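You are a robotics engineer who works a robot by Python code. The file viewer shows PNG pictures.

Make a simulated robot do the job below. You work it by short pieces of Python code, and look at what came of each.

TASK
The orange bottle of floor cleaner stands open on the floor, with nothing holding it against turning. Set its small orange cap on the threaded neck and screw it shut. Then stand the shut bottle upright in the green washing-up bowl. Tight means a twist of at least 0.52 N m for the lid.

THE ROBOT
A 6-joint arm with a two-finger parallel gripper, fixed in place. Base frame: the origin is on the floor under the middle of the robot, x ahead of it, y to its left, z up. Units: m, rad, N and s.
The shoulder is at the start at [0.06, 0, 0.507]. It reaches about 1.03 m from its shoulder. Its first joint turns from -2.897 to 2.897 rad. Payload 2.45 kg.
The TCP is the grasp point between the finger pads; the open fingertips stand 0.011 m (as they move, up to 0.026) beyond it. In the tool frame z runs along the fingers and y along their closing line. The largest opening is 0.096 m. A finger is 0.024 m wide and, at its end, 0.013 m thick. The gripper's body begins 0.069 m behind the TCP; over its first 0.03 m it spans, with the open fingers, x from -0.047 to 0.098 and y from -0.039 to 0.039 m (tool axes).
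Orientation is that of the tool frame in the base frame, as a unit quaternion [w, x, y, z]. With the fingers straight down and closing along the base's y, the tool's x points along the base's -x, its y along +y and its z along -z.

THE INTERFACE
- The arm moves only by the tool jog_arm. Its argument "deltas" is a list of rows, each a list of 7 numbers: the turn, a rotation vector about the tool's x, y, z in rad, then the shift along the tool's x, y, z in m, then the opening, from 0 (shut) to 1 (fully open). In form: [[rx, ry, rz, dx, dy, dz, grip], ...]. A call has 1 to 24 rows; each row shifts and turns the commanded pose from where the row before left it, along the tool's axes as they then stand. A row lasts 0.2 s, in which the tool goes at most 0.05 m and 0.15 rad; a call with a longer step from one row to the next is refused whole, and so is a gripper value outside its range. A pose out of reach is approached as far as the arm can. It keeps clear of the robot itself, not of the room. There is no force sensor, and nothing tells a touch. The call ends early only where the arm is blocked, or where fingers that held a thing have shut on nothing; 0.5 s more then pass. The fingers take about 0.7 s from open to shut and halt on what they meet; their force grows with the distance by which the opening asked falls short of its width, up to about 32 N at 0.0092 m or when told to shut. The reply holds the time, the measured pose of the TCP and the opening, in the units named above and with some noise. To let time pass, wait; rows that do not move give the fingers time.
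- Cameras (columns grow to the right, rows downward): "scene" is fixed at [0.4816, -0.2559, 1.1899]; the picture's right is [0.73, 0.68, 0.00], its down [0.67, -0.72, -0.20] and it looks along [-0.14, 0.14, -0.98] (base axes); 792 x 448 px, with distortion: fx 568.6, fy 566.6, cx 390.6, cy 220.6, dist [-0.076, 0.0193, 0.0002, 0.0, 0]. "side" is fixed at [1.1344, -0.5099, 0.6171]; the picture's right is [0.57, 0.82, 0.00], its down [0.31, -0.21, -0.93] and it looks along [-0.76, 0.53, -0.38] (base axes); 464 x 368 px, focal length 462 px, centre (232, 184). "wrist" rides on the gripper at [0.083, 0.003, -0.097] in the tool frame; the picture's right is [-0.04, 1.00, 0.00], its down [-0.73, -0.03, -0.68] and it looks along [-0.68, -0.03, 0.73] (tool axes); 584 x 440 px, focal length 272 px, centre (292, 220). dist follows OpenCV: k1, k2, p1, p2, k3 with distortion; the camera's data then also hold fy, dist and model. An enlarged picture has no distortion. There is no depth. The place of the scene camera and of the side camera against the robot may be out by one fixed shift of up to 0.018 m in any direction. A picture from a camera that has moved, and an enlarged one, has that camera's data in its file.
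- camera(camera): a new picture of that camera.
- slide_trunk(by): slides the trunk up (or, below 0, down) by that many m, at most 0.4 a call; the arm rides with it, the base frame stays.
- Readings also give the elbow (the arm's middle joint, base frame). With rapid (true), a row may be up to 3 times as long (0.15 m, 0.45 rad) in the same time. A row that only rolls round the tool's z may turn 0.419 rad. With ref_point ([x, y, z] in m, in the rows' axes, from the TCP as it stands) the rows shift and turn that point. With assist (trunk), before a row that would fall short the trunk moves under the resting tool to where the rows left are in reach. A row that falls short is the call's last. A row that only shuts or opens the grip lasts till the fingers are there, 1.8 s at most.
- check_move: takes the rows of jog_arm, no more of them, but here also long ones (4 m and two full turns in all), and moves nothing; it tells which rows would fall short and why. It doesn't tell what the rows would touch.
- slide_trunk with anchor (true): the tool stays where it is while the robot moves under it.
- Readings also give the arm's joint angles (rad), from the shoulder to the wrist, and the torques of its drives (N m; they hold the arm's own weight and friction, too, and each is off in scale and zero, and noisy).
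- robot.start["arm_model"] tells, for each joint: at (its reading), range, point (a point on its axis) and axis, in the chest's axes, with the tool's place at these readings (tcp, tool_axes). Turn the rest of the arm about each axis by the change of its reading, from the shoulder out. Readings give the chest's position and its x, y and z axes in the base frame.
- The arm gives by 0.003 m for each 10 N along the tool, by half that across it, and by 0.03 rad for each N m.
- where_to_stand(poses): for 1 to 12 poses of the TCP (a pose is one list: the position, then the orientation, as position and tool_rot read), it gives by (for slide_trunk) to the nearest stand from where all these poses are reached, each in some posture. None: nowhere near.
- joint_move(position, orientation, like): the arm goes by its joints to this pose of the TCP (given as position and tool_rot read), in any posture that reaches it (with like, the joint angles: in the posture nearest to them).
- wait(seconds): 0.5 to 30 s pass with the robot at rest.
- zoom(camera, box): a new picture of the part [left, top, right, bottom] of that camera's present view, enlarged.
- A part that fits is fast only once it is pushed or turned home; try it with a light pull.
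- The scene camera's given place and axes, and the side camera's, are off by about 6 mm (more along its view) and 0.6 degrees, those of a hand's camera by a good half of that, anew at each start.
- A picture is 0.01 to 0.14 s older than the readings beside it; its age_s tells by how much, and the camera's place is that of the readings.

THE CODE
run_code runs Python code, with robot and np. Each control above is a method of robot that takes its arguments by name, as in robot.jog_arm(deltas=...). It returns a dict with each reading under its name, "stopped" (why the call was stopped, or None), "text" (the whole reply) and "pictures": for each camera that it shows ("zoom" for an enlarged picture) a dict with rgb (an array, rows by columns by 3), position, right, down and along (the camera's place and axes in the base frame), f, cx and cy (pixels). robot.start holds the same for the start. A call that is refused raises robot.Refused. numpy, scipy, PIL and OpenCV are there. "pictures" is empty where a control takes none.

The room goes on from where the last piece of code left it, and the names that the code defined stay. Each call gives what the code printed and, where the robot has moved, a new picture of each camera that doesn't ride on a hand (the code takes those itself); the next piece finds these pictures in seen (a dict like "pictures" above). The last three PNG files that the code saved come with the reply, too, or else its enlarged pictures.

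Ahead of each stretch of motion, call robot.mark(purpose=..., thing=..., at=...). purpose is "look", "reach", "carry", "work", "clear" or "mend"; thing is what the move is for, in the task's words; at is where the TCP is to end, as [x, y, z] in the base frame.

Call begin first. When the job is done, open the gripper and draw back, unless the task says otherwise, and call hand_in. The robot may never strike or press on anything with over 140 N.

Request:
begin()

```text
The code runs in /workdir/runs/start0.
clock: 0.0
position: [0.5629, 0.026, 0.4568]
tool_rot: [0.0, -0.001, 1.0, 0.0]
grip_width: 0.096
joint angles: [-0.051, 0.342, 0.0, 1.897, 0.0, 0.902, 0.051]
joint torques: [0.31, -13.95, 2.48, -9.43, -0.33, -0.28, 0.05]
elbow: [0.2362, 0.0102, 0.8853]
trunk travel left (down, up): [-0.042, 0.108]
chest position: [-0.0009, 0.0001, 0.5067]
chest axes: [[1.0, 0.0002, -0.0001], [-0.0002, 1.0, -0.0001], [0.0001, 0.0001, 1.0]]
at 0 s; pictures: scene, side
```

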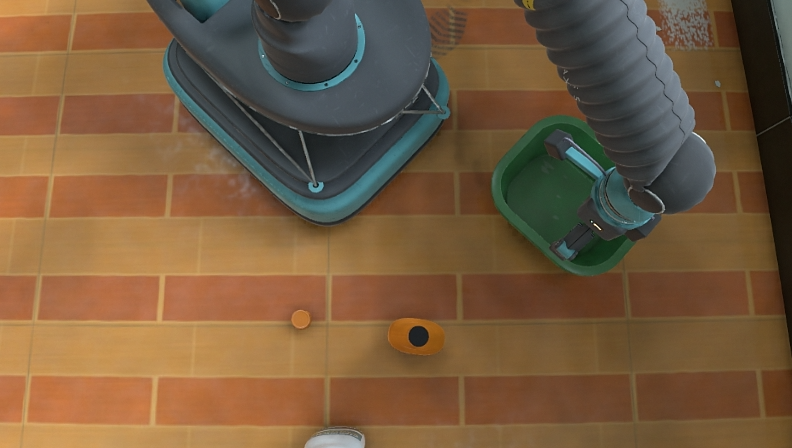

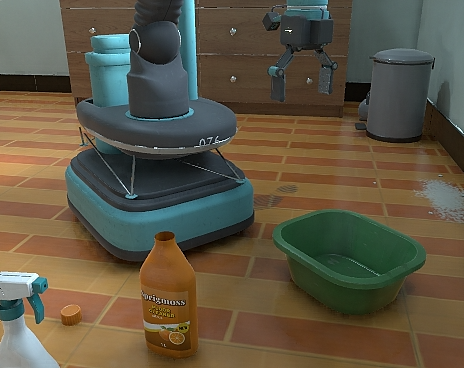

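```python
print(robot.start.keys())
print(robot.start['text'])
print(robot.start['arm_model'])
for k,v in robot.start['pictures'].items():
    print(k,{a:b for a,b in v.items() if a!='rgb'})
z1=robot.zoom(camera='scene',box=[270,280,470,393])
z2=robot.zoom(camera='side',box=[40,220,226,368])
z3=robot.camera(camera='wrist')
from PIL import Image
Image.fromarray(z1['pictures']['zoom']['rgb']).save('a.png')
Image.fromarray(z2['pictures']['zoom']['rgb']).save('b.png')
Image.fromarray(z3['pictures']['wrist']['rgb']).save('c.png')
for z in (z1,z2,z3):
  for k,v in z['pictures'].items():
    print(k,v['rgb'].shape,{a:b for a,b in v.items() if a!='rgb'})
```

```text
dict_keys(['stopped', 'text', 'clock', 'position', 'tool_rot', 'grip_width', 'joint angles', 'joint torques', 'elbow', 'trunk travel left (down, up)', 'chest position', 'chest axes', 'pictures', 'arm_model'])
clock: 0.0
position: [0.5629, 0.026, 0.4568]
tool_rot: [0.0, -0.001, 1.0, 0.0]
grip_width: 0.096
joint angles: [-0.051, 0.342, 0.0, 1.897, 0.0, 0.902, 0.051]
joint torques: [0.31, -13.95, 2.48, -9.43, -0.33, -0.28, 0.05]
elbow: [0.2362, 0.0102, 0.8853]
trunk travel left (down, up): [-0.042, 0.108]
chest position: [-0.0009, 0.0001, 0.5067]
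chest axes: [[1.0, 0.0002, -0.0001], [-0.0002, 1.0, -0.0001], [0.0001, 0.0001, 1.0]]
{'at': [-0.05131, 0.34278, 0.0, 1.897, 0.0, 0.90181, 0.05114], 'range': [[-2.86234, 2.86234], [-1.46608, 2.05949], [0.0, 0.0], [0.03491, 2.56563], [-2.86234, 2.86234], [-2.00713, 2.00713], [-3.00197, 3.00197]], 'point': [[0.06, 0.0, -0.1749], [0.06, 0.0, 0.0001], [0.1018, 0.0021, 0.1176], [0.2372, 0.009, 0.3784], [0.3583, 0.0152, 0.3337], [0.5629, 0.0258, 0.1717], [0.5629, 0.0258, 0.1017]], 'axis': [[0.0001, 0.0001, -1.0], [-0.0513, 0.9987, 0.0001], [0.0, 0.0, 0.0], [-0.0513, 0.9987, 0.0001], [0.7835, 0.0403, -0.6201], [-0.0513, 0.9987, 0.0], [0.0001, 0.0, -1.0]], 'slides': [False, False, False, False, False, False, False], 'tcp': [0.5629, 0.0258, -0.0499], 'tool_axes': [[-1.0, -0.0003, -0.0001], [-0.0003, 1.0, 0.0], [0.0001, 0.0, -1.0]]}
scene {'position': array([ 0.4816, -0.2559,  1.1899]), 'right': array([0.7299, 0.6836, 0.    ]), 'down': array([ 0.6699, -0.7153, -0.1987]), 'along': array([-0.1358,  0.145 , -0.9801]), 'f': 568.6, 'cx': 390.6, 'cy': 220.6, 'fy': 566.6, 'dist': array([-0.076 ,  0.0193,  0.0002,  0.    ,  0.    ]), 'model': 'radial', 'age_s': 0.086}
wrist {'position': array([0.4806, 0.0294, 0.5518]), 'right': array([ 0.0396,  0.9992, -0.0012]), 'down': array([ 0.7326, -0.0282,  0.68  ]), 'along': array([ 0.6795, -0.0278, -0.7332]), 'f': 272.1, 'cx': 292.0, 'cy': 220.0, 'age_s': 0.085}
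side {'position': array([ 1.1344, -0.5099,  0.6171]), 'right': array([0.5702, 0.8215, 0.    ]), 'down': array([ 0.308 , -0.2138, -0.927 ]), 'along': array([-0.7616,  0.5286, -0.375 ]), 'f': 462.1, 'cx': 232.0, 'cy': 184.0, 'age_s': 0.089}
zoom (447, 792, 3) {'position': array([ 0.4816, -0.2559,  1.1899]), 'right': array([0.7299, 0.6836, 0.    ]), 'down': array([ 0.6699, -0.7153, -0.1987]), 'along': array([-0.1358,  0.145 , -0.9801]), 'f': 2209.5, 'cx': 477.0, 'cy': -232.0, 'age_s': 0.086}
zoom (368, 464, 3) {'position': array([ 1.1344, -0.5099,  0.6171]), 'right': array([0.5702, 0.8215, 0.    ]), 'down': array([ 0.308 , -0.2138, -0.927 ]), 'along': array([-0.7616,  0.5286, -0.375 ]), 'f': 1149.0, 'cx': 478.2, 'cy': -89.5, 'age_s': 0.089}
wrist (440, 584, 3) {'position': array([0.4806, 0.0294, 0.5518]), 'right': array([ 0.0396,  0.9992, -0.0012]), 'down': array([ 0.7326, -0.0282,  0.68  ]), 'along': array([ 0.6795, -0.0278, -0.7332]), 'f': 272.1, 'cx': 292.0, 'cy': 220.0, 'age_s': 0.085}
at 0 s; pictures: a.png, b.png, c.png
```

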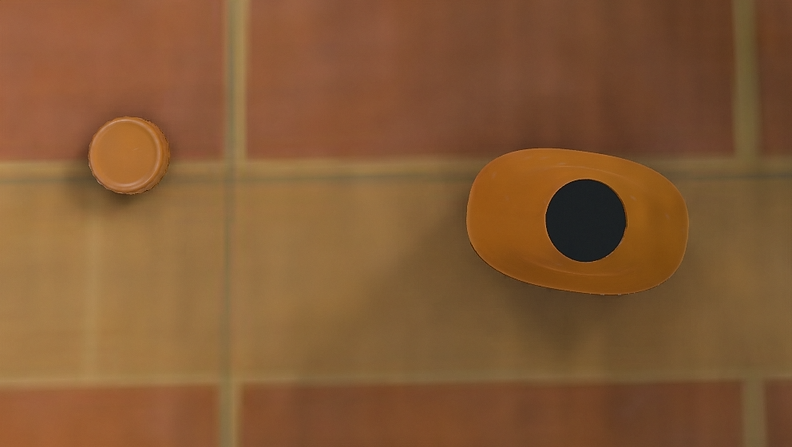

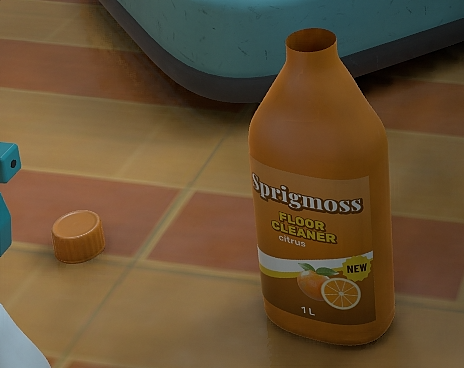

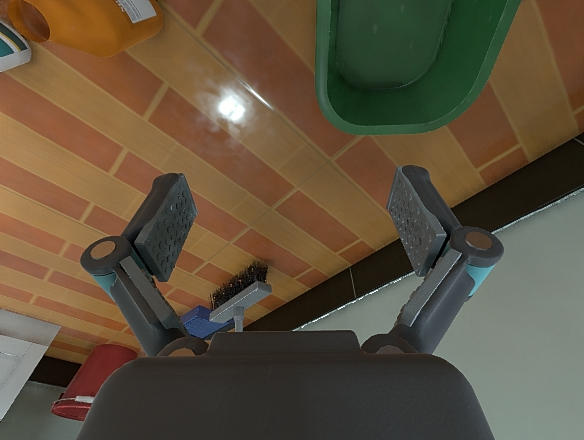

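```python
import cv2
from scipy.spatial.transform import Rotation as Rot
def ray(p,u,v):
    if 'dist' in p:
        K=np.array([[p['f'],0,p['cx']],[0,p['fy'],p['cy']],[0,0,1]])
        x,y=cv2.undistortPoints(np.array([[[u,v]]],float),K,np.array(p['dist']))[0,0]
    else:
        x=(u-p['cx'])/p['f']; y=(v-p['cy'])/p['f']
    d=p['along']+x*p['right']+y*p['down']
    return np.array(p['position']),d/np.linalg.norm(d)
def onz(p,u,v,z):
    o,d=ray(p,u,v); return o+d*(z-o[2])/d[2]
def proj(p,X):
    X=np.atleast_2d(X)-p['position']
    c=np.stack([X@p['right'],X@p['down'],X@p['along']],1)
    x=c[:,0]/c[:,2]; y=c[:,1]/c[:,2]
    if 'dist' in p:
        k1,k2,p1,p2,k3=p['dist']; r2=x*x+y*y; s=1+k1*r2+k2*r2*r2
        x,y=x*s+2*p1*x*y+p2*(r2+2*x*x),y*s+p1*(r2+2*y*y)+2*p2*x*y
    return np.stack([p['cx']+p['f']*x,p['cy']+p.get('fy',p['f'])*y],1)
def tri(rays):
    A=np.zeros((3,3));b=np.zeros(3)
    for o,d in rays:
        M=np.eye(3)-np.outer(d,d);A+=M;b+=M@o
    X=np.linalg.solve(A,b)
    return X,[np.linalg.norm(np.cross(X-o,d)) for o,d in rays]
def Z(cam,box,name=None,scale=1):
    p=robot.zoom(camera=cam,box=[int(round(b)) for b in box])['pictures']['zoom']
    if name: save(p,name,scale)
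    return p
def save(p,name,scale=1):
    im=p['rgb'] if isinstance(p,dict) else p
    if scale!=1: im=cv2.resize(im,None,fx=scale,fy=scale,interpolation=cv2.INTER_CUBIC)
    Image.fromarray(im).save(name)
pa=z1['pictures']['zoom'];pb=z2['pictures']['zoom'];pc=z3['pictures']['wrist']
print('neck',tri([ray(pa,585.5,220.5),ray(pb,311,40)]))
print('neck3',tri([ray(pa,585.5,220.5),ray(pb,311,40),ray(pc,33,25)]))
print('cap',tri([ray(pa,125.5,155.5),ray(pb,76,224)]))
s_neck=Z('side',[125,215,203,277],'a.png',2)
s_cap=Z('side',[32,284,110,346],'b.png',2)
w_b=Z('wrist',[0,0,180,136],'c.png',1.5)
```

```text
neck (array([ 0.5177404 , -0.22207815,  0.25295455]), [np.float64(0.004794462730820233), np.float64(0.0047944627308202864)])
neck3 (array([ 0.51301996, -0.2182678 ,  0.24543268]), [np.float64(0.008510616545935152), np.float64(0.005300524183304947), np.float64(0.006012261122046272)])
cap (array([ 0.3320545 , -0.34981924,  0.04499473]), [np.float64(0.006970097651347346), np.float64(0.0069700976513473074)])
at 0 s; pictures: a.png, b.png, c.png
```

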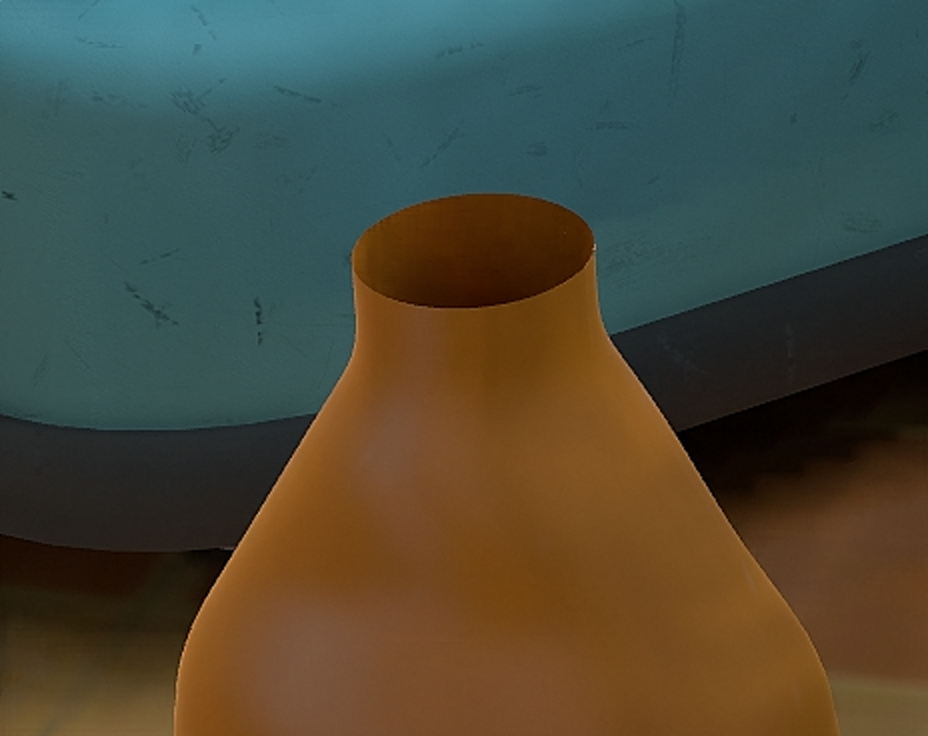

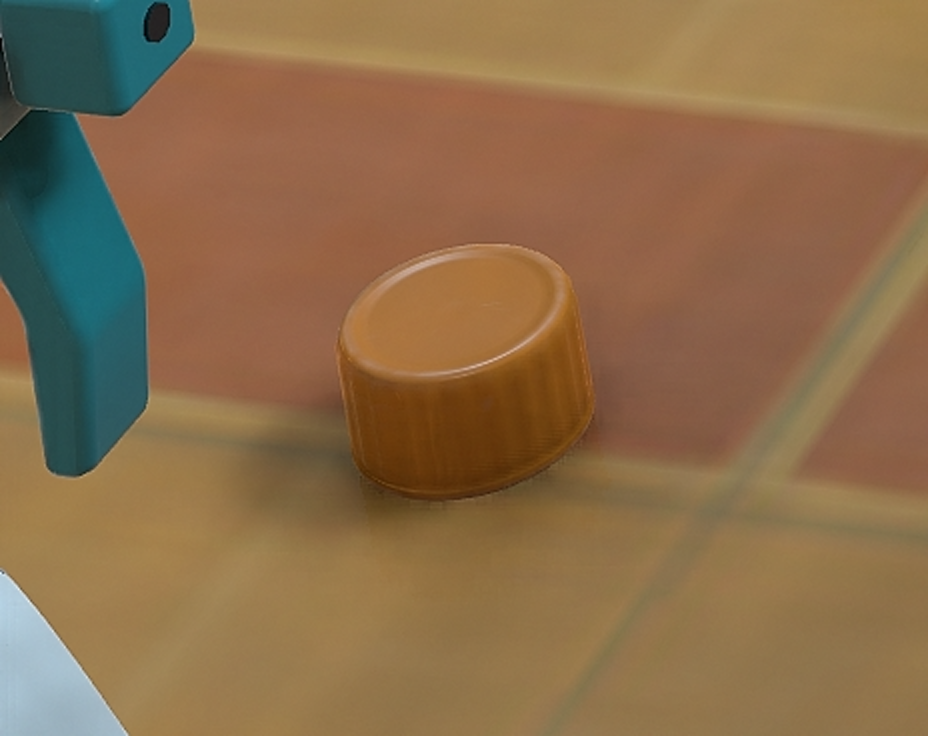

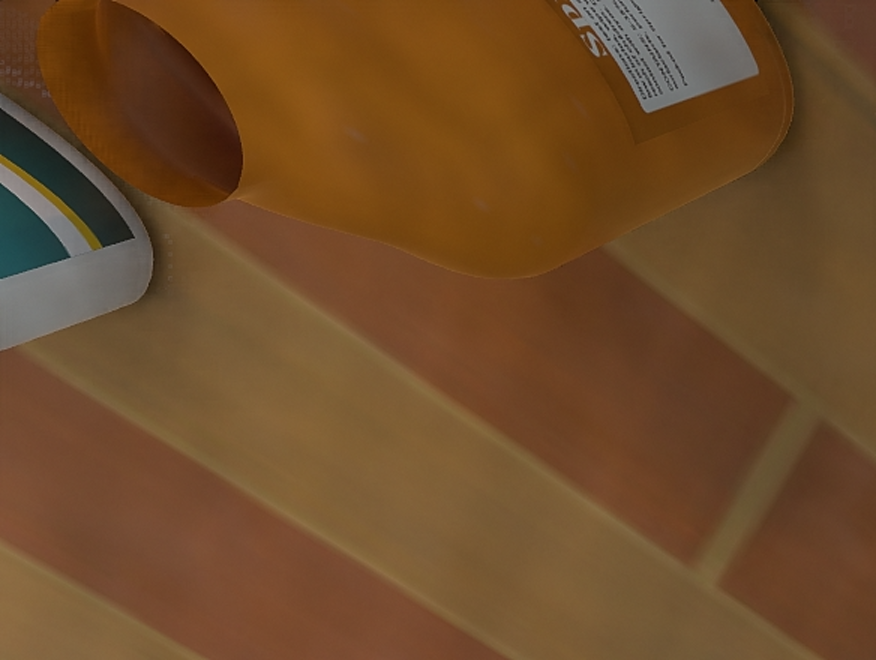

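```python
g_sc=Z('scene',[470,110,770,280],'a.png',1.5)
g_si=Z('side',[245,10,365,105],'b.png',2)
b_si=Z('side',[262,195,434,331],'c.png',2)
S0=robot.start['pictures']
tcp=np.array(robot.start['position'])
for p,s in ((g_sc,1.5),(g_si,2)):
    print(proj(p,[tcp+[0,0.048,-0.011],tcp+[0,-0.048,-0.011]])*s)
```

```text
[[499.92023409 341.76082257]
 [326.64043534 536.84776224]]
[[579.48538081 718.02522103]
 [252.97015081 772.77362611]]
at 0 s; pictures: a.png, b.png, c.png
```

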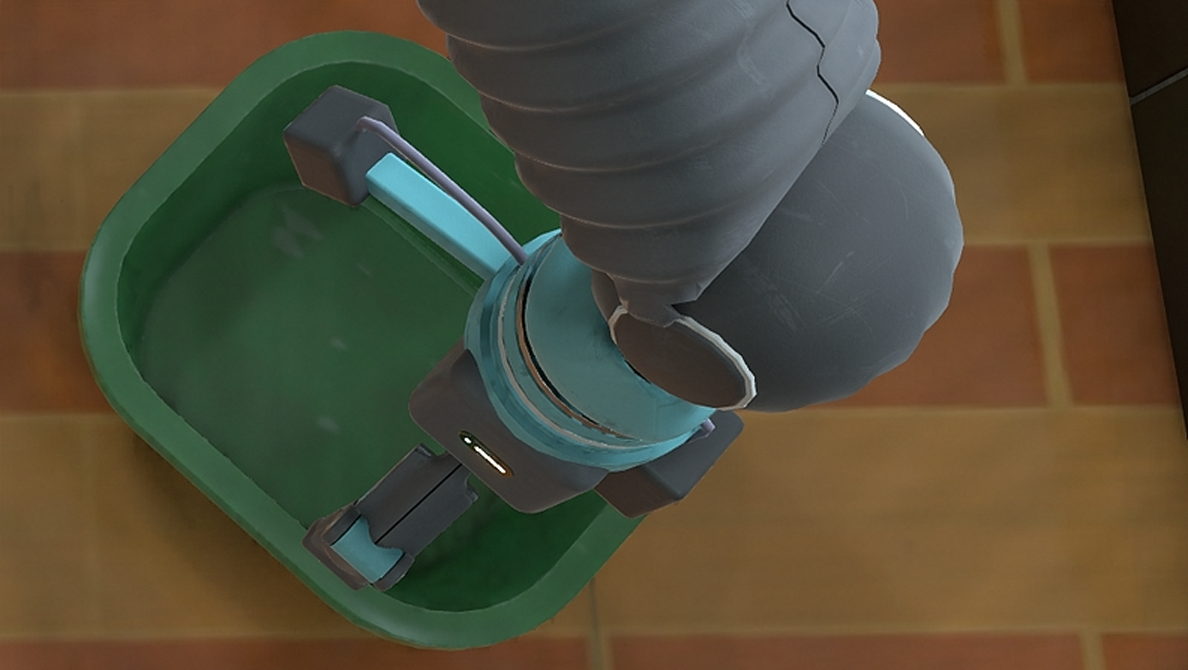

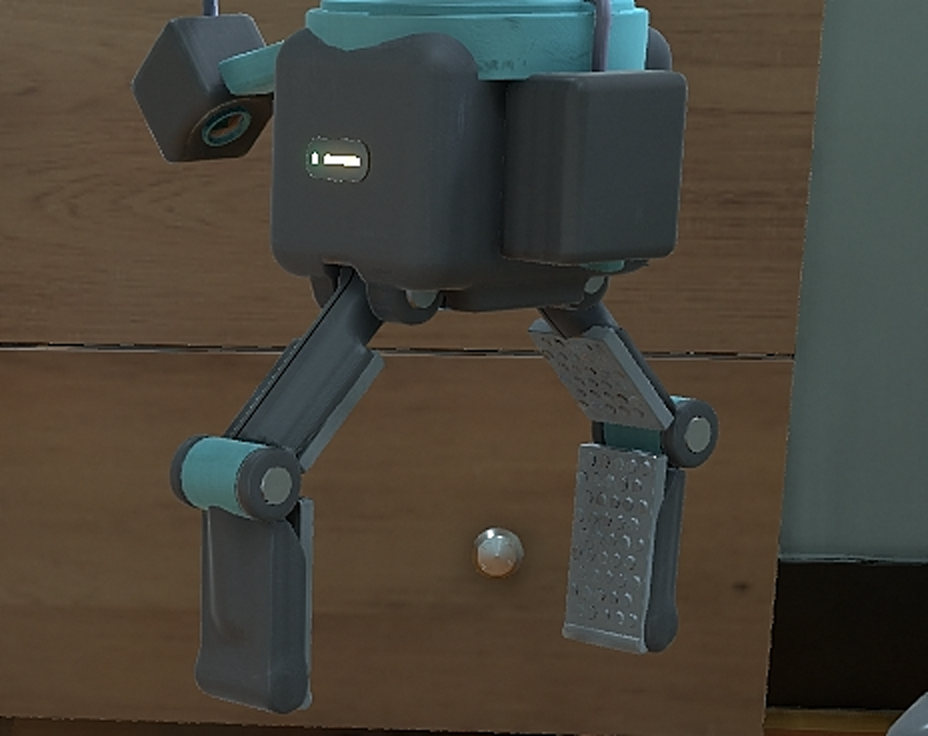

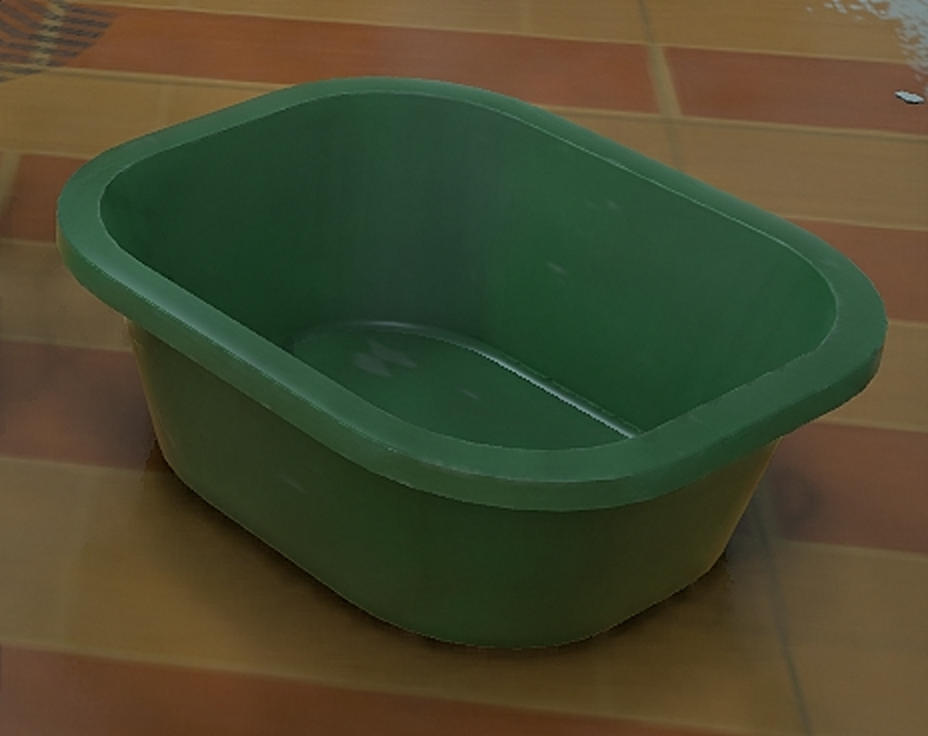

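```python
def ortho(p,x0=0.1,x1=1.0,y0=-0.6,y1=0.4,res=0.001,z=0):
    xs=np.arange(x0,x1,res);ys=np.arange(y0,y1,res)
    X,Y=np.meshgrid(xs,ys,indexing='ij')
    P=np.stack([X.ravel(),Y.ravel(),np.full(X.size,z)],1)
    uv=proj(p,P)
    dep=(P-p['position'])@p['along']
    uv[dep<0.02]=-10
    uv=uv.reshape(X.shape+(2,)).astype(np.float32)
    return cv2.remap(p['rgb'],uv[...,0],uv[...,1],cv2.INTER_CUBIC)
for n,k in zip('abc',('scene','side','wrist')):
    save(ortho(S0[k]),n+'.png')
```

```text
at 0 s; pictures: a.png, b.png, c.png
```

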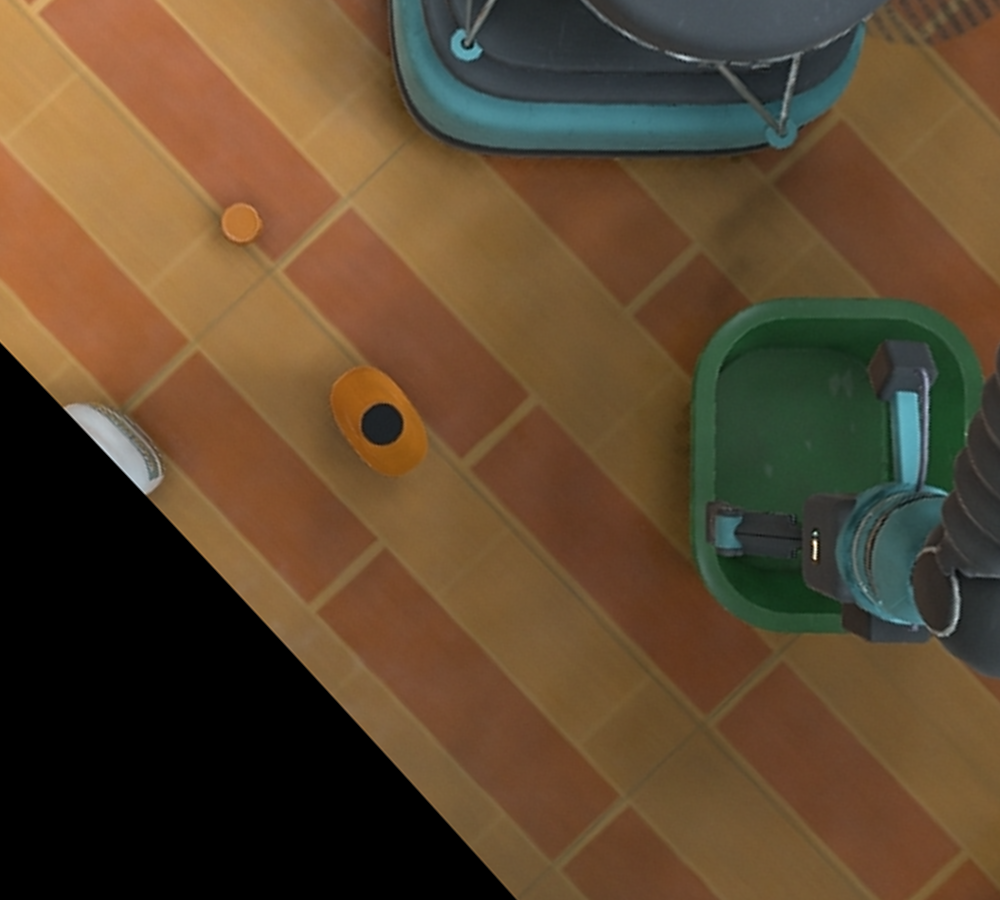

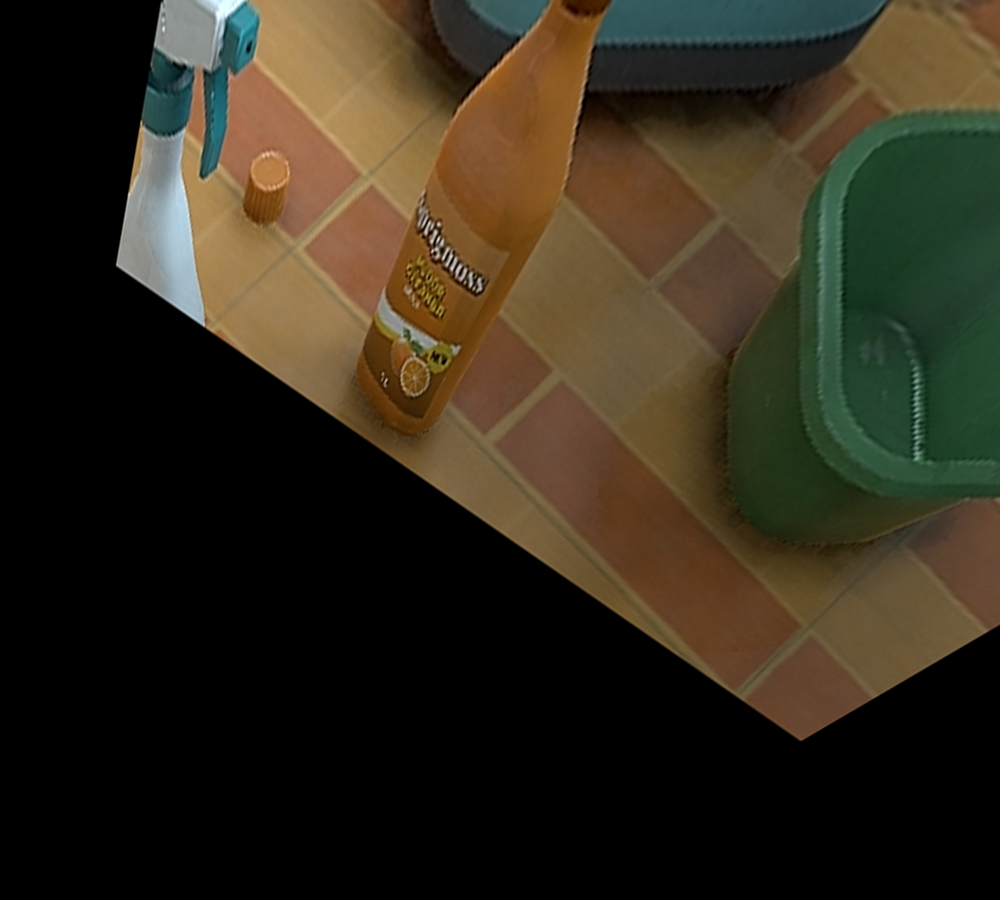

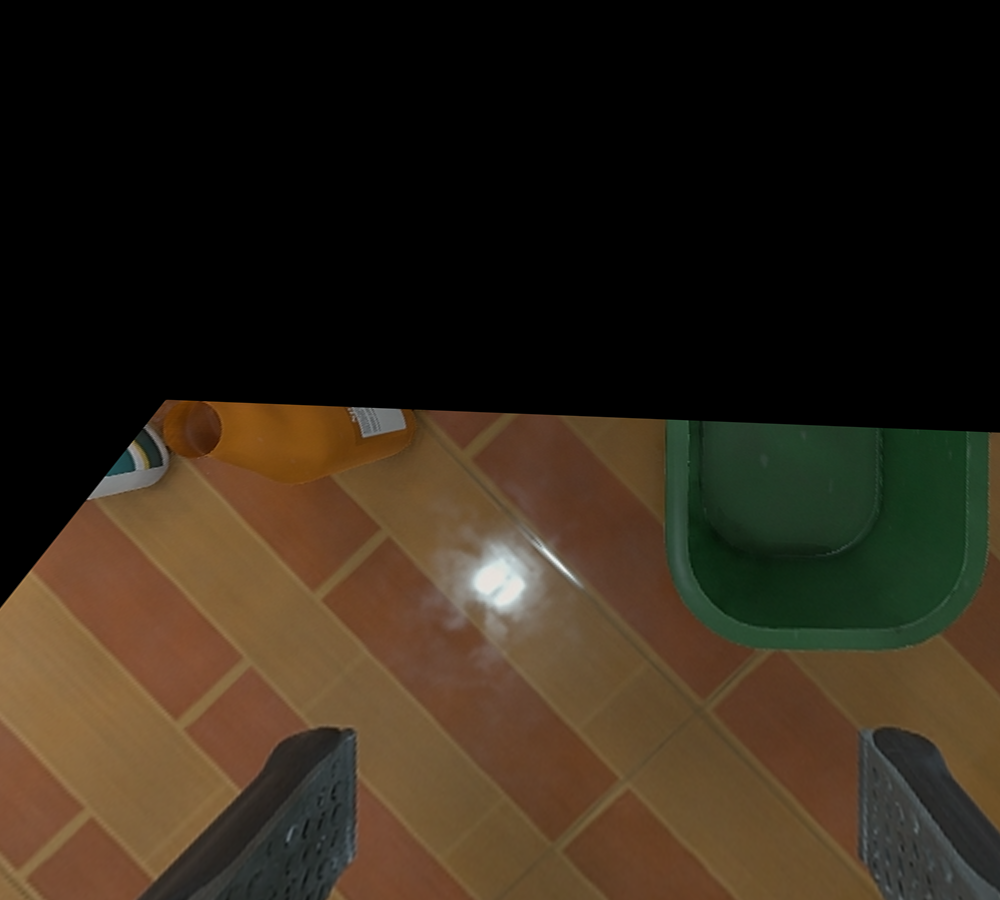

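```python
from scipy.optimize import least_squares
def Rq(q): return Rot.from_quat([q[1],q[2],q[3],q[0]]).as_matrix()
CAL={'scene':np.zeros(6),'side':np.array([0,0,-0.016,0,0,0.]),'wrist':np.zeros(6)}
def tag(p,cam,r=None):
    p=dict(p);p['cam']=cam
    if cam=='wrist': p['Rt']=Rq(r['tool_rot'])
    return p
def cor(p,cal=None):
    c=(cal or CAL)[p['cam']];q=dict(p)
    t=c[:3];w=c[3:]
    if p['cam']=='wrist': t=p['Rt']@t;w=p['Rt']@w
    R=Rot.from_rotvec(w).as_matrix()
    q['position']=p['position']+t
    for k in('right','down','along'): q[k]=R@p[k]
    return q
last=robot.start
V0={k:tag(S0[k],k,last) for k in S0}
def ZZ(view,X,half):
    # zoom about world point X, half = half width in px
    u,v=proj(cor(view),X)[0];H,W=view['rgb'].shape[:2]
    hw=half;hh=half*H/W
    l=min(max(u-hw,0),W-2*hw);t=min(max(v-hh,0),H-2*hh)
    return tag(Z(view['cam'],[l,t,l+2*hw,t+2*hh]),view['cam'],last)
FP=[(345,200),(277,268),(195,342),(533,398),(465,465),(382,542),(313,608),(698,246),(630,311),(707,720),(775,655),(625,800),(555,867),(770,181),(838,115),(965,852)]
FP=[np.array([0.1+r*0.001,-0.6+c*0.001,0]) for c,r in FP]
def chroma(im):
    im=cv2.GaussianBlur(im.astype(np.float32),(0,0),1.5)+4
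    return np.log(im[...,0]/im[...,1])
def patch(p,X,h,res=0.0005): return ortho(cor(p),X[0]-h,X[0]+h+1e-6,X[1]-h,X[1]+h+1e-6,res)
REF=[ZZ(V0['scene'],X,66) for X in FP]
REFUV=[proj(cor(p),X)[0] for p,X in zip(REF,FP)]
def fpos(i): return onz(cor(REF[i]),*REFUV[i],0)
def match(p,i,srch=0.025,h=0.022):
    X=fpos(i);res=0.0005
    a=chroma(patch(REF[i],X,h));braw=patch(p,X,h+srch);b=chroma(braw)
    m=cv2.matchTemplate(b,a,cv2.TM_CCOEFF_NORMED)
    r,c=np.unravel_index(m.argmax(),m.shape)
    if not(0<r<m.shape[0]-1 and 0<c<m.shape[1]-1): return None,0
    dr=0.5*(m[r-1,c]-m[r+1,c])/(m[r-1,c]-2*m[r,c]+m[r+1,c]);dc=0.5*(m[r,c-1]-m[r,c+1])/(m[r,c-1]-2*m[r,c]+m[r,c+1])
    Y=X+[(r+dr)*res-srch,(c+dc)*res-srch,0]
    return proj(cor(p),Y)[0],m.max()
def inview(view,X,m=12):
    u,v=proj(cor(view),X)[0];H,W=view['rgb'].shape[:2]
    return m<u<W-m and m<v<H-m and (X-view['position'])@view['along']>0
FZ=[]
def collect(view):
    for i in range(len(FP)):
        if inview(view,fpos(i)):
            dep=np.linalg.norm(fpos(i)-view['position'])
            FZ.append((i,ZZ(view,fpos(i),min(200,max(45,view['f']*0.11/dep)))))
collect(V0['side']);collect(V0['wrist'])
def rematch(srch=0.025,verbose=True):
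    global FO
    FO=[(i,REF[i],REFUV[i]) for i in range(len(FP))]
    for i,p in FZ:
        uv,s=match(p,i,srch)
        if verbose: print(p['cam'],i,round(float(s),3),None if uv is None else np.round((onz(cor(p),*uv,0)-fpos(i))[:2]*1000,1))
        if s>0.88: FO.append((i,p,uv))
rematch()
```

```text
side 0 0.993 [ 0.2 14. ]
side 1 0.991 [-0.7 15.5]
side 3 0.978 [-6.8 11.6]
side 4 0.99 [-7.9 12.7]
side 7 0.924 [-4.7  8.7]
side 8 0.958 [-5.6  9.4]
side 10 0.918 [-14.6   9.8]
side 13 0.956 [-4.6  6.7]
side 14 0.0 None
wrist 4 0.993 [-9.9  2.2]
wrist 5 0.997 [-10.8   3.9]
wrist 6 0.997 [-12.3   5.5]
wrist 9 0.996 [-15.2  -1.5]
wrist 10 0.0 None
wrist 11 0.996 [-16.5   0. ]
wrist 12 0.995 [-18.    1.6]
wrist 15 0.42 [21.3 -8.1]
at 0 s; pictures: 041_zoom.png, 042_zoom.png, 043_zoom.png
```

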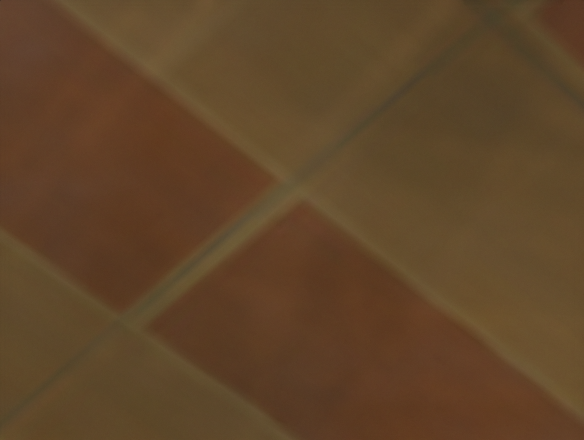

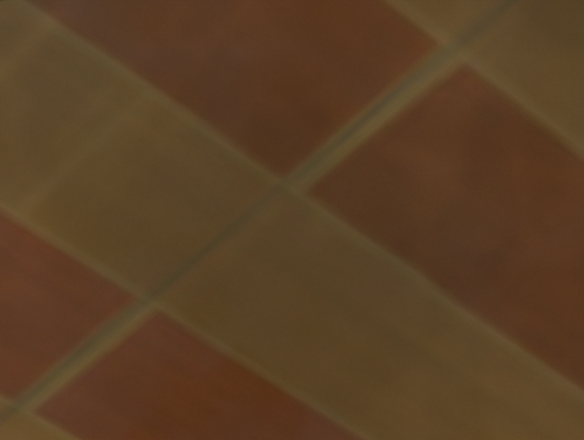

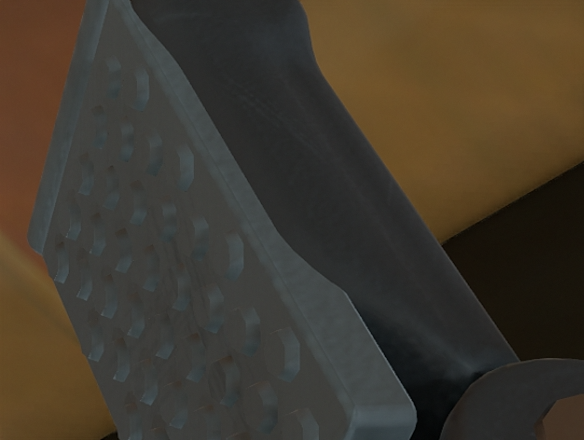

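```python
wl=tag(Z('wrist',[60,165,220,286],'a.png',1.5),'wrist',last)
wr=tag(Z('wrist',[364,160,524,281],'b.png',1.5),'wrist',last)
sn=tag(Z('scene',[352,299,484,374],'c.png',1.5),'scene')
```

```text
at 0 s; pictures: a.png, b.png, c.png
```

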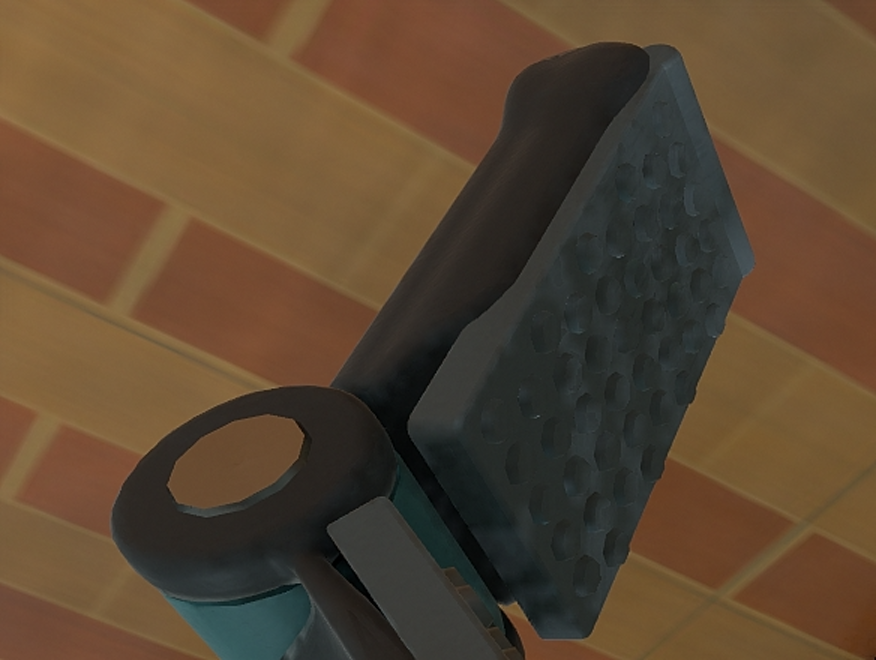

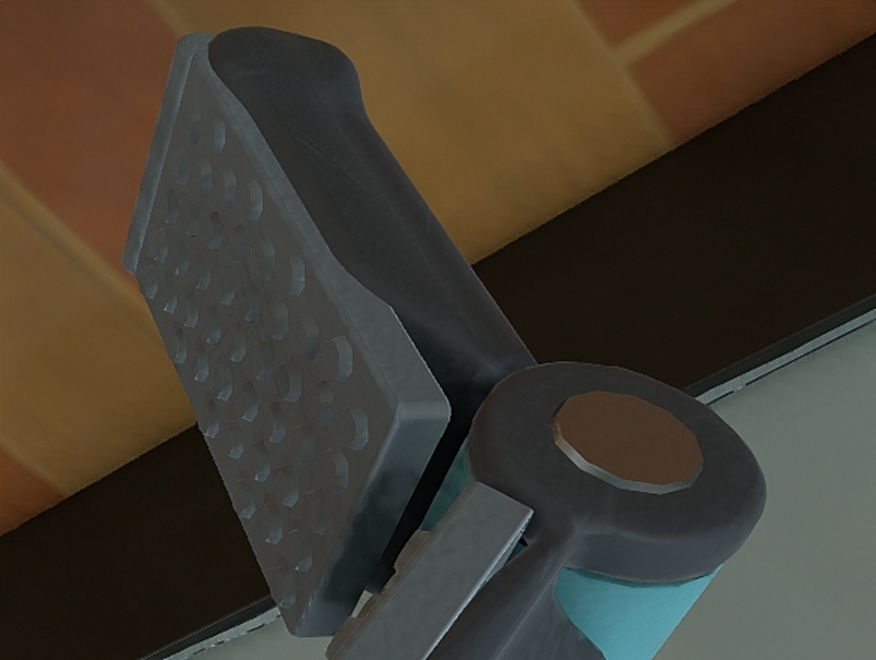

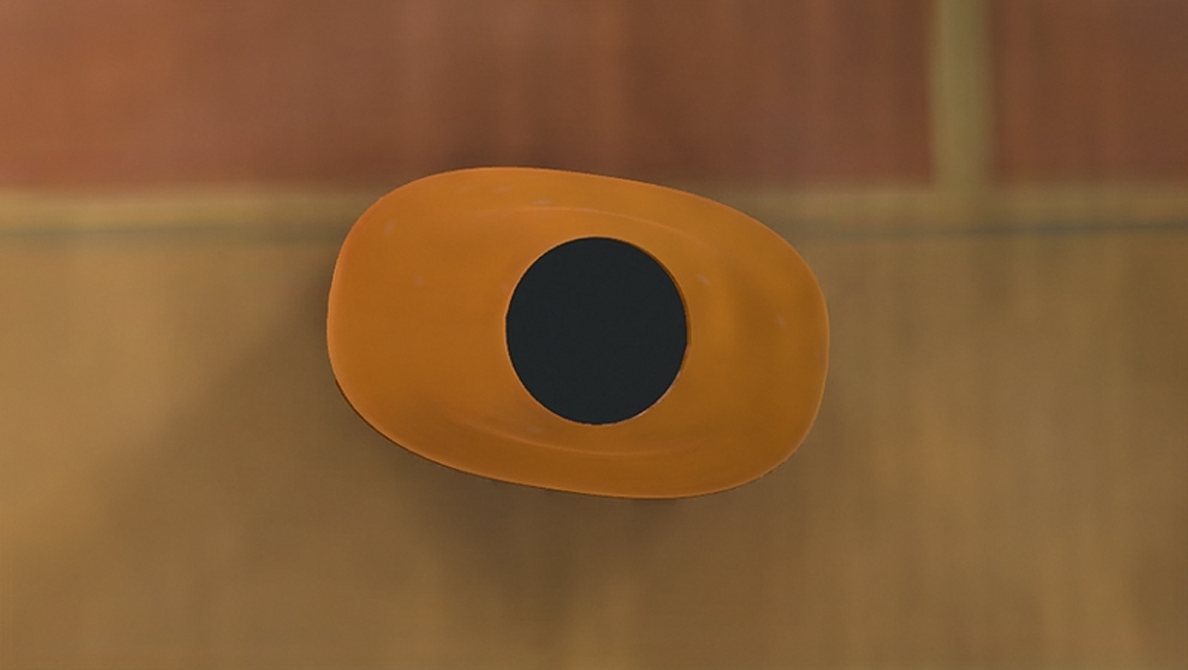

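```python
s_neck=tag(s_neck,'side');s_cap=tag(s_cap,'side');w_b=tag(w_b,'wrist',last);g_si=tag(g_si,'side');pa=tag(pa,'scene');pb=tag(pb,'side');g_sc=tag(g_sc,'scene');b_si=tag(b_si,'side')
A=lambda l,s:(np.array(l,float)+0.5)/s
NECK=[(sn,A([(505,330),(598,236),(692,330),(598,425),(532,264),(532,397)],1.5)),
      (s_neck,A([(352,262),(596,242),(490,193),(458,308),(400,208),(550,291)],2)),
      (w_b,A([(37,35),(243,160),(200,207),(100,168),(190,55)],1.5))]
P0=np.array(last['position']);R0=Rq(last['tool_rot'])
GF=[(wl,P0,R0,0,(1,-1),A((235,462),1.5)),(wr,P0,R0,0,(1,1),A((628,438),1.5)),
    (g_si,P0,R0,0,(-1,-1),A((277,484),2)),(g_si,P0,R0,0,(-1,1),A((699,432),2)),
    (wl,P0,R0,1,(-1,-1),A((752,265),1.5)),(wl,P0,R0,1,(1,-1),A((676,50),1.5)),
    (wr,P0,R0,1,(-1,1),A((124,262),1.5)),(wr,P0,R0,1,(1,1),A((180,40),1.5)),
    (g_si,P0,R0,1,(1,1),A((564,634),2)),(g_si,P0,R0,1,(-1,1),A((642,650),2))]
def perp(p,uv,X):
    o,d=ray(p,*uv);e=(X-o)-d*((X-o)@d)
    a=np.cross(p['down'],d);a/=np.linalg.norm(a);b=np.cross(d,a)
    return np.array([e@a,e@b])
def BA(verbose=True):
    global CAL,neck,gpar
    n=len(FP)
    def un(x): return {'scene':x[0:6],'side':x[6:12],'wrist':x[12:18]},x[18:21],x[21:25],x[25:31].reshape(2,3),x[31:].reshape(n,2)
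    def res(x,parts=False):
        cal,sh,nk,g,fp=un(x);pr=[];fl=[];ne=[];gr=[]
        for k in('scene','side'): pr+=list((cal[k][:3]-sh)/0.005)+list(cal[k][3:]/0.008)
        pr+=list(cal['wrist'][:3]/0.003)+list(cal['wrist'][3:]/0.005)+list(sh/0.01)
        pr+=list((g[1]-[0.0115,0.048,0.0105])/0.0007)
        for i,p,uv in FO: fl+=list(perp(cor(p,cal),uv,np.r_[fp[i],0])/0.0005)
        for p,pts in NECK:
            q=cor(p,cal)
            for uv in pts: ne.append((np.linalg.norm(onz(q,*uv,nk[2])[:2]-nk[:2])-nk[3])/0.0006)
        for p,P,R,j,s,uv in GF: gr+=list(perp(cor(p,cal),uv,P+R@(g[j]*[s[0],s[1],1]))/0.0005)
        if parts: return pr,fl,ne,gr
        return np.r_[pr,fl,ne,gr]
    x0=np.r_[CAL['scene'],CAL['side'],CAL['wrist'],0,0,0,0.515,-0.22,0.236,0.0175,0.013,0.06,-0.035,0.0115,0.048,0.011,np.array([fpos(i)[:2] for i in range(n)]).ravel()]
    s=least_squares(res,x0,x_scale=0.001,loss='soft_l1',f_scale=2)
    CAL,sh,neck,gpar,fp=un(s.x)
    sd=np.sqrt(np.diag(np.linalg.inv(s.jac.T@s.jac)))
    if verbose:
        for k in CAL: print(k,np.round(CAL[k]*1000,1))
        print('neck',neck,'sd',sd[21:25]*1000);print(gpar)
        print([round(float(np.sqrt(np.mean(np.square(a)))),2) for a in res(s.x,True)])
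np.set_printoptions(precision=4,suppress=True,linewidth=150)
BA();rematch(0.008,False);BA()
capt,e=tri([ray(cor(pa),125.5,155.5),ray(cor(s_cap),458/2,312/2)]);print('cap top',capt,e)
print('cap bottom',[onz(cor(s_cap),u/2,v/2,0) for u,v in((354,465),(594,412),(440,499),(540,474))])
print('cap scene',[onz(cor(pa),u,v,z) for u,v,z in((88,156,0.024),(170,154,0.001),(129,117,0.012),(129,194,0.012))])
save(ortho(cor(V0['scene']),z=0.11),'a.png');save(ortho(cor(V0['side']),z=0.11),'b.png');save(ortho(cor(V0['wrist']),z=0.11),'c.png')
```

```text
scene [  1.6  -1.4 -21.3   5.    5.8   4.8]
side [  4.9  -8.  -13.6  -5.4   3.3   0.6]
wrist [-3.   0.7 -0.3  0.3  1.2 -1.4]
neck [ 0.5121 -0.2227  0.2335  0.0171] sd [1.0317 1.1208 0.6109 0.1597]
[[ 0.0132  0.0611 -0.0361]
 [ 0.012   0.0484  0.0105]]
[0.62, 0.16, 0.43, 0.3]
scene [  1.4  -1.4 -21.2   5.1   5.6   4.7]
side [  4.8  -8.  -13.6  -5.3   3.2   0.6]
wrist [-3.   0.7 -0.3  0.2  1.  -1.4]
neck [ 0.5121 -0.2227  0.2335  0.0171] sd [1.0797 1.1819 0.622  0.1618]
[[ 0.0133  0.0611 -0.0361]
 [ 0.012   0.0484  0.0105]]
[0.62, 0.14, 0.42, 0.31]
cap top [ 0.3255 -0.3525  0.0236] [np.float64(0.0004665572969763666), np.float64(0.00046655729697632486)]
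cap bottom [array([ 0.3239, -0.3721,  0.    ]), array([ 0.3335, -0.3345,  0.    ]), array([ 0.341 , -0.3629,  0.    ]), array([ 0.3443, -0.3471,  0.    ])]
cap scene [array([ 0.3117, -0.3662,  0.024 ]), array([ 0.3385, -0.3383,  0.001 ]), array([ 0.3111, -0.3388,  0.012 ]), array([ 0.3389, -0.3664,  0.012 ])]
at 0 s; pictures: a.png, b.png, c.png
```

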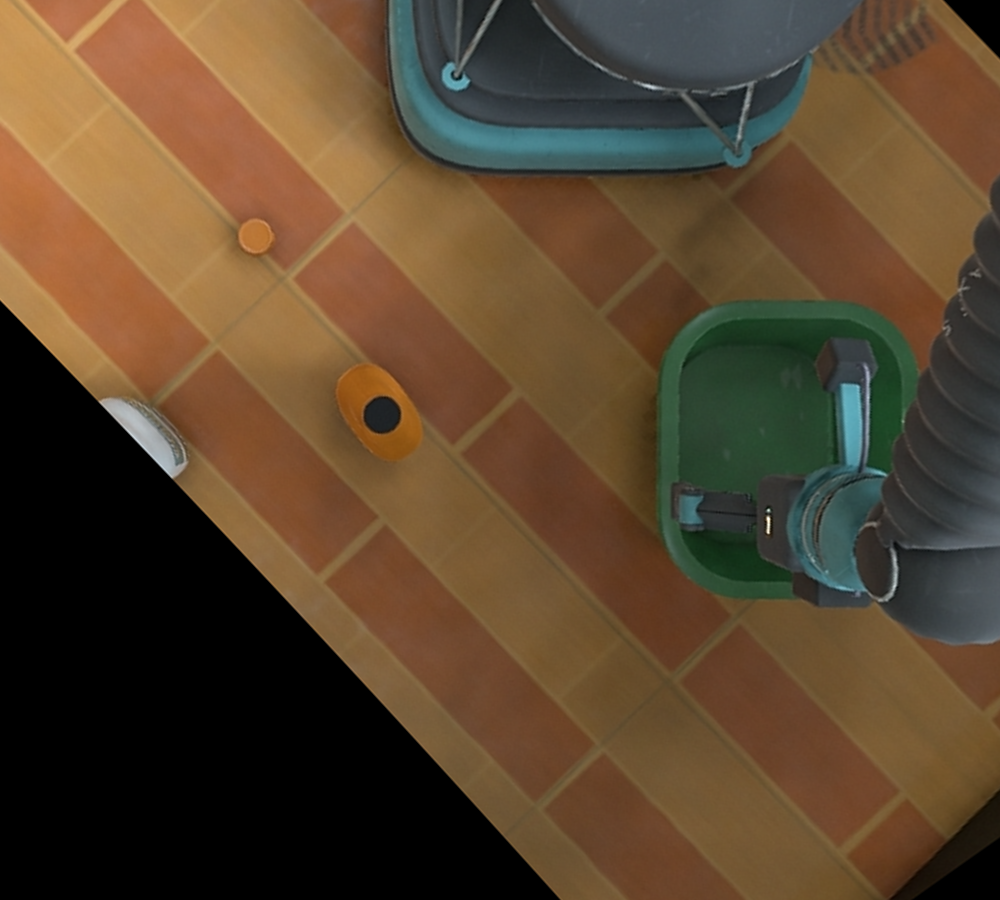

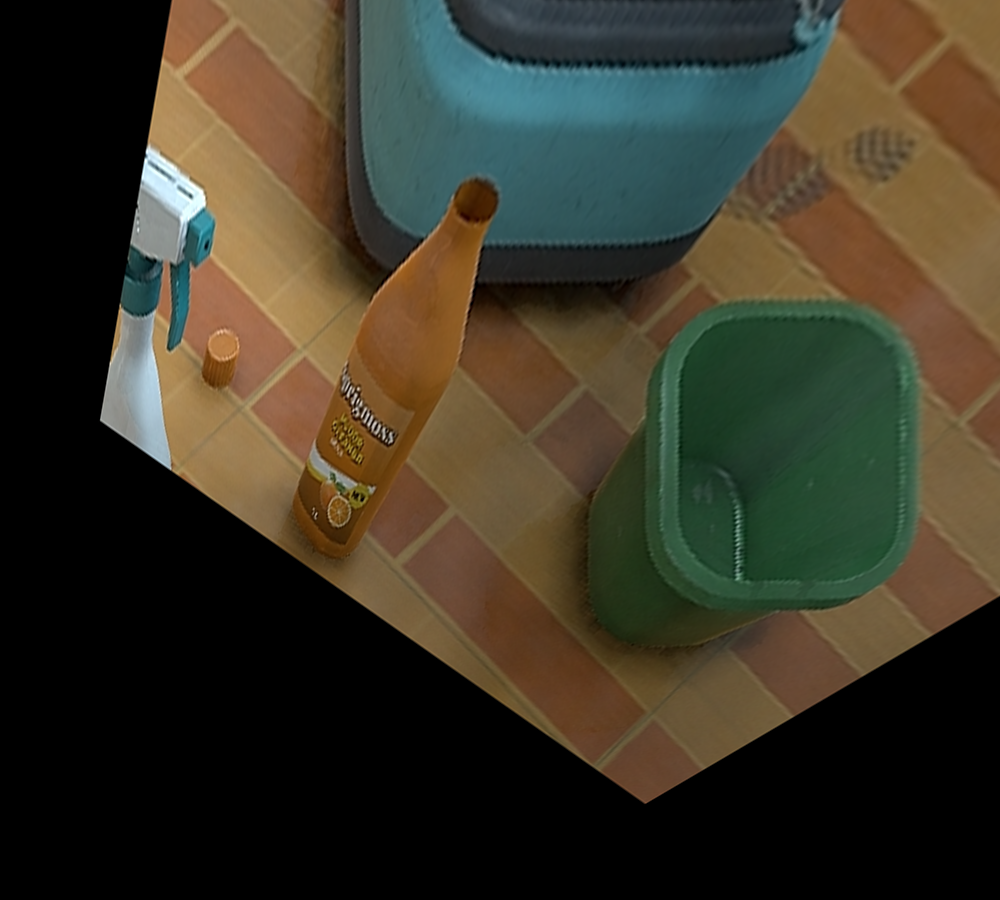

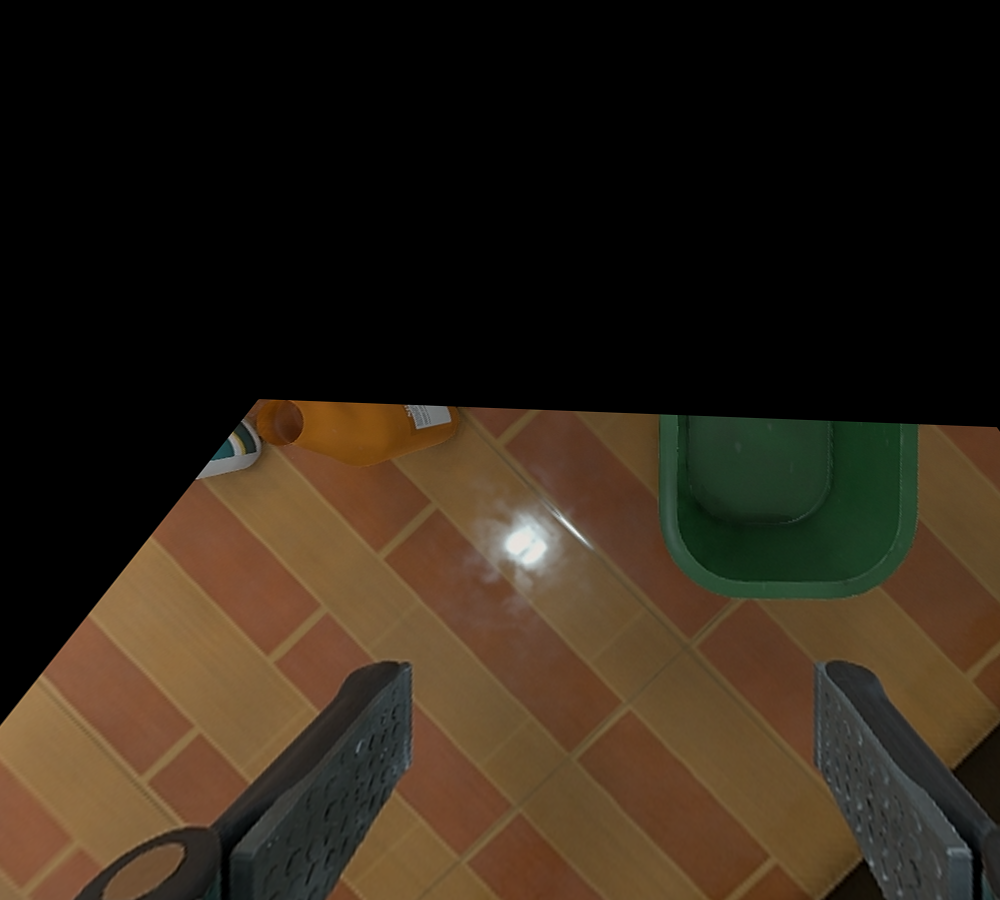

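```python
RD=np.diag([-1.,1,-1])
def Ry(psi): return Rot.from_rotvec([0,0,psi]).as_matrix()@RD
cmd={'p':P0.copy(),'R':R0.copy(),'psi':0.0,'g':1.0}
def rows_for(poses):
    p,R=cmd['p'],cmd['R'];rows=[]
    for q,Q,g in poses:
        rows.append([float(a) for a in np.r_[Rot.from_matrix(R.T@Q).as_rotvec(),R.T@(q-p),g]]);p,R=q,Q
    return rows
def prof(n,ramp=0.3):
    t=(np.arange(n)+0.5)/n;v=np.minimum(1,np.minimum(t,1-t)/ramp);v=np.sin(v*np.pi/2)
    return np.cumsum(v)/v.sum()
def bez(ctrl,s):
    from scipy.special import comb
    C=np.array(ctrl,float);k=len(C)-1;t=np.linspace(0,1,600)[:,None]
    B=sum(comb(k,i)*t**i*(1-t)**(k-i)*C[i] for i in range(k+1))
    L=np.r_[0,np.cumsum(np.linalg.norm(np.diff(B,axis=0),axis=1))]
    return np.stack([np.interp(s*L[-1],L,B[:,j]) for j in range(3)],1)
LOG=[]
def show(r):
    R=Rq(r['tool_rot'])
    print('t',r['clock'],'stop',r['stopped'],'pos',r['position'],'err mm',np.round((np.array(r['position'])-cmd['p'])*1000,1),'rot err',np.round(Rot.from_matrix(cmd['R'].T@R).as_rotvec(),4),'w',r['grip_width'])
    print('  q',r['joint angles'],'tau',r['joint torques'])
def run(poses,psi=None,**kw):
    global last
    r=robot.jog_arm(deltas=rows_for(poses),**kw)
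    cmd['p'],cmd['R'],cmd['g']=poses[-1][0].copy(),poses[-1][1].copy(),poses[-1][2]
    if psi is not None: cmd['psi']=psi
    last=r;LOG.append((dict(cmd),{k:v for k,v in r.items() if k!='pictures'}));show(r);return r
capxy=np.array([0.3255,-0.3527])
s=prof(20)
pts=bez([P0,[0.44,-0.16,0.44],[*capxy,0.36],[*capxy,0.075]],s)
u=np.minimum(1,s/0.92)
poses=[(p,Ry(1.374*a),1-0.3*a) for p,a in zip(pts,u)]
rows=rows_for(poses);print(np.abs(np.array(rows)[:,2]).max(),np.linalg.norm(np.array(rows)[:,3:6],axis=1).max())
print(np.c_[pts,np.linalg.norm(pts[:,:2]-neck[:2],axis=1)])
print(robot.check_move(deltas=rows)['text'])
```

```text
0.09536108062987494 0.042213699271286806
[[ 0.5599  0.0214  0.4564  0.2487]
 [ 0.551   0.008   0.455   0.2339]
 [ 0.537  -0.0134  0.4522  0.2107]
 [ 0.519  -0.0413  0.4477  0.1816]
 [ 0.4982 -0.0736  0.4408  0.1498]
 [ 0.4763 -0.1079  0.4313  0.1202]
 [ 0.4547 -0.1421  0.4191  0.0989]
 [ 0.4338 -0.1754  0.4038  0.0914]
 [ 0.4139 -0.2076  0.3851  0.0994]
 [ 0.3952 -0.2379  0.3625  0.1179]
 [ 0.3781 -0.2658  0.3358  0.1408]
 [ 0.3631 -0.2904  0.305   0.1637]
 [ 0.3505 -0.3111  0.2705  0.1842]
 [ 0.3406 -0.3275  0.2329  0.201 ]
 [ 0.3334 -0.3395  0.1935  0.2135]
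 [ 0.3289 -0.347   0.1555  0.2214]
 [ 0.3266 -0.3508  0.1223  0.2254]
 [ 0.3257 -0.3523  0.0967  0.227 ]
 [ 0.3255 -0.3527  0.0805  0.2274]
 [ 0.3255 -0.3527  0.075   0.2274]]
every row is in reach
at 0 s; pictures: scene, side
```

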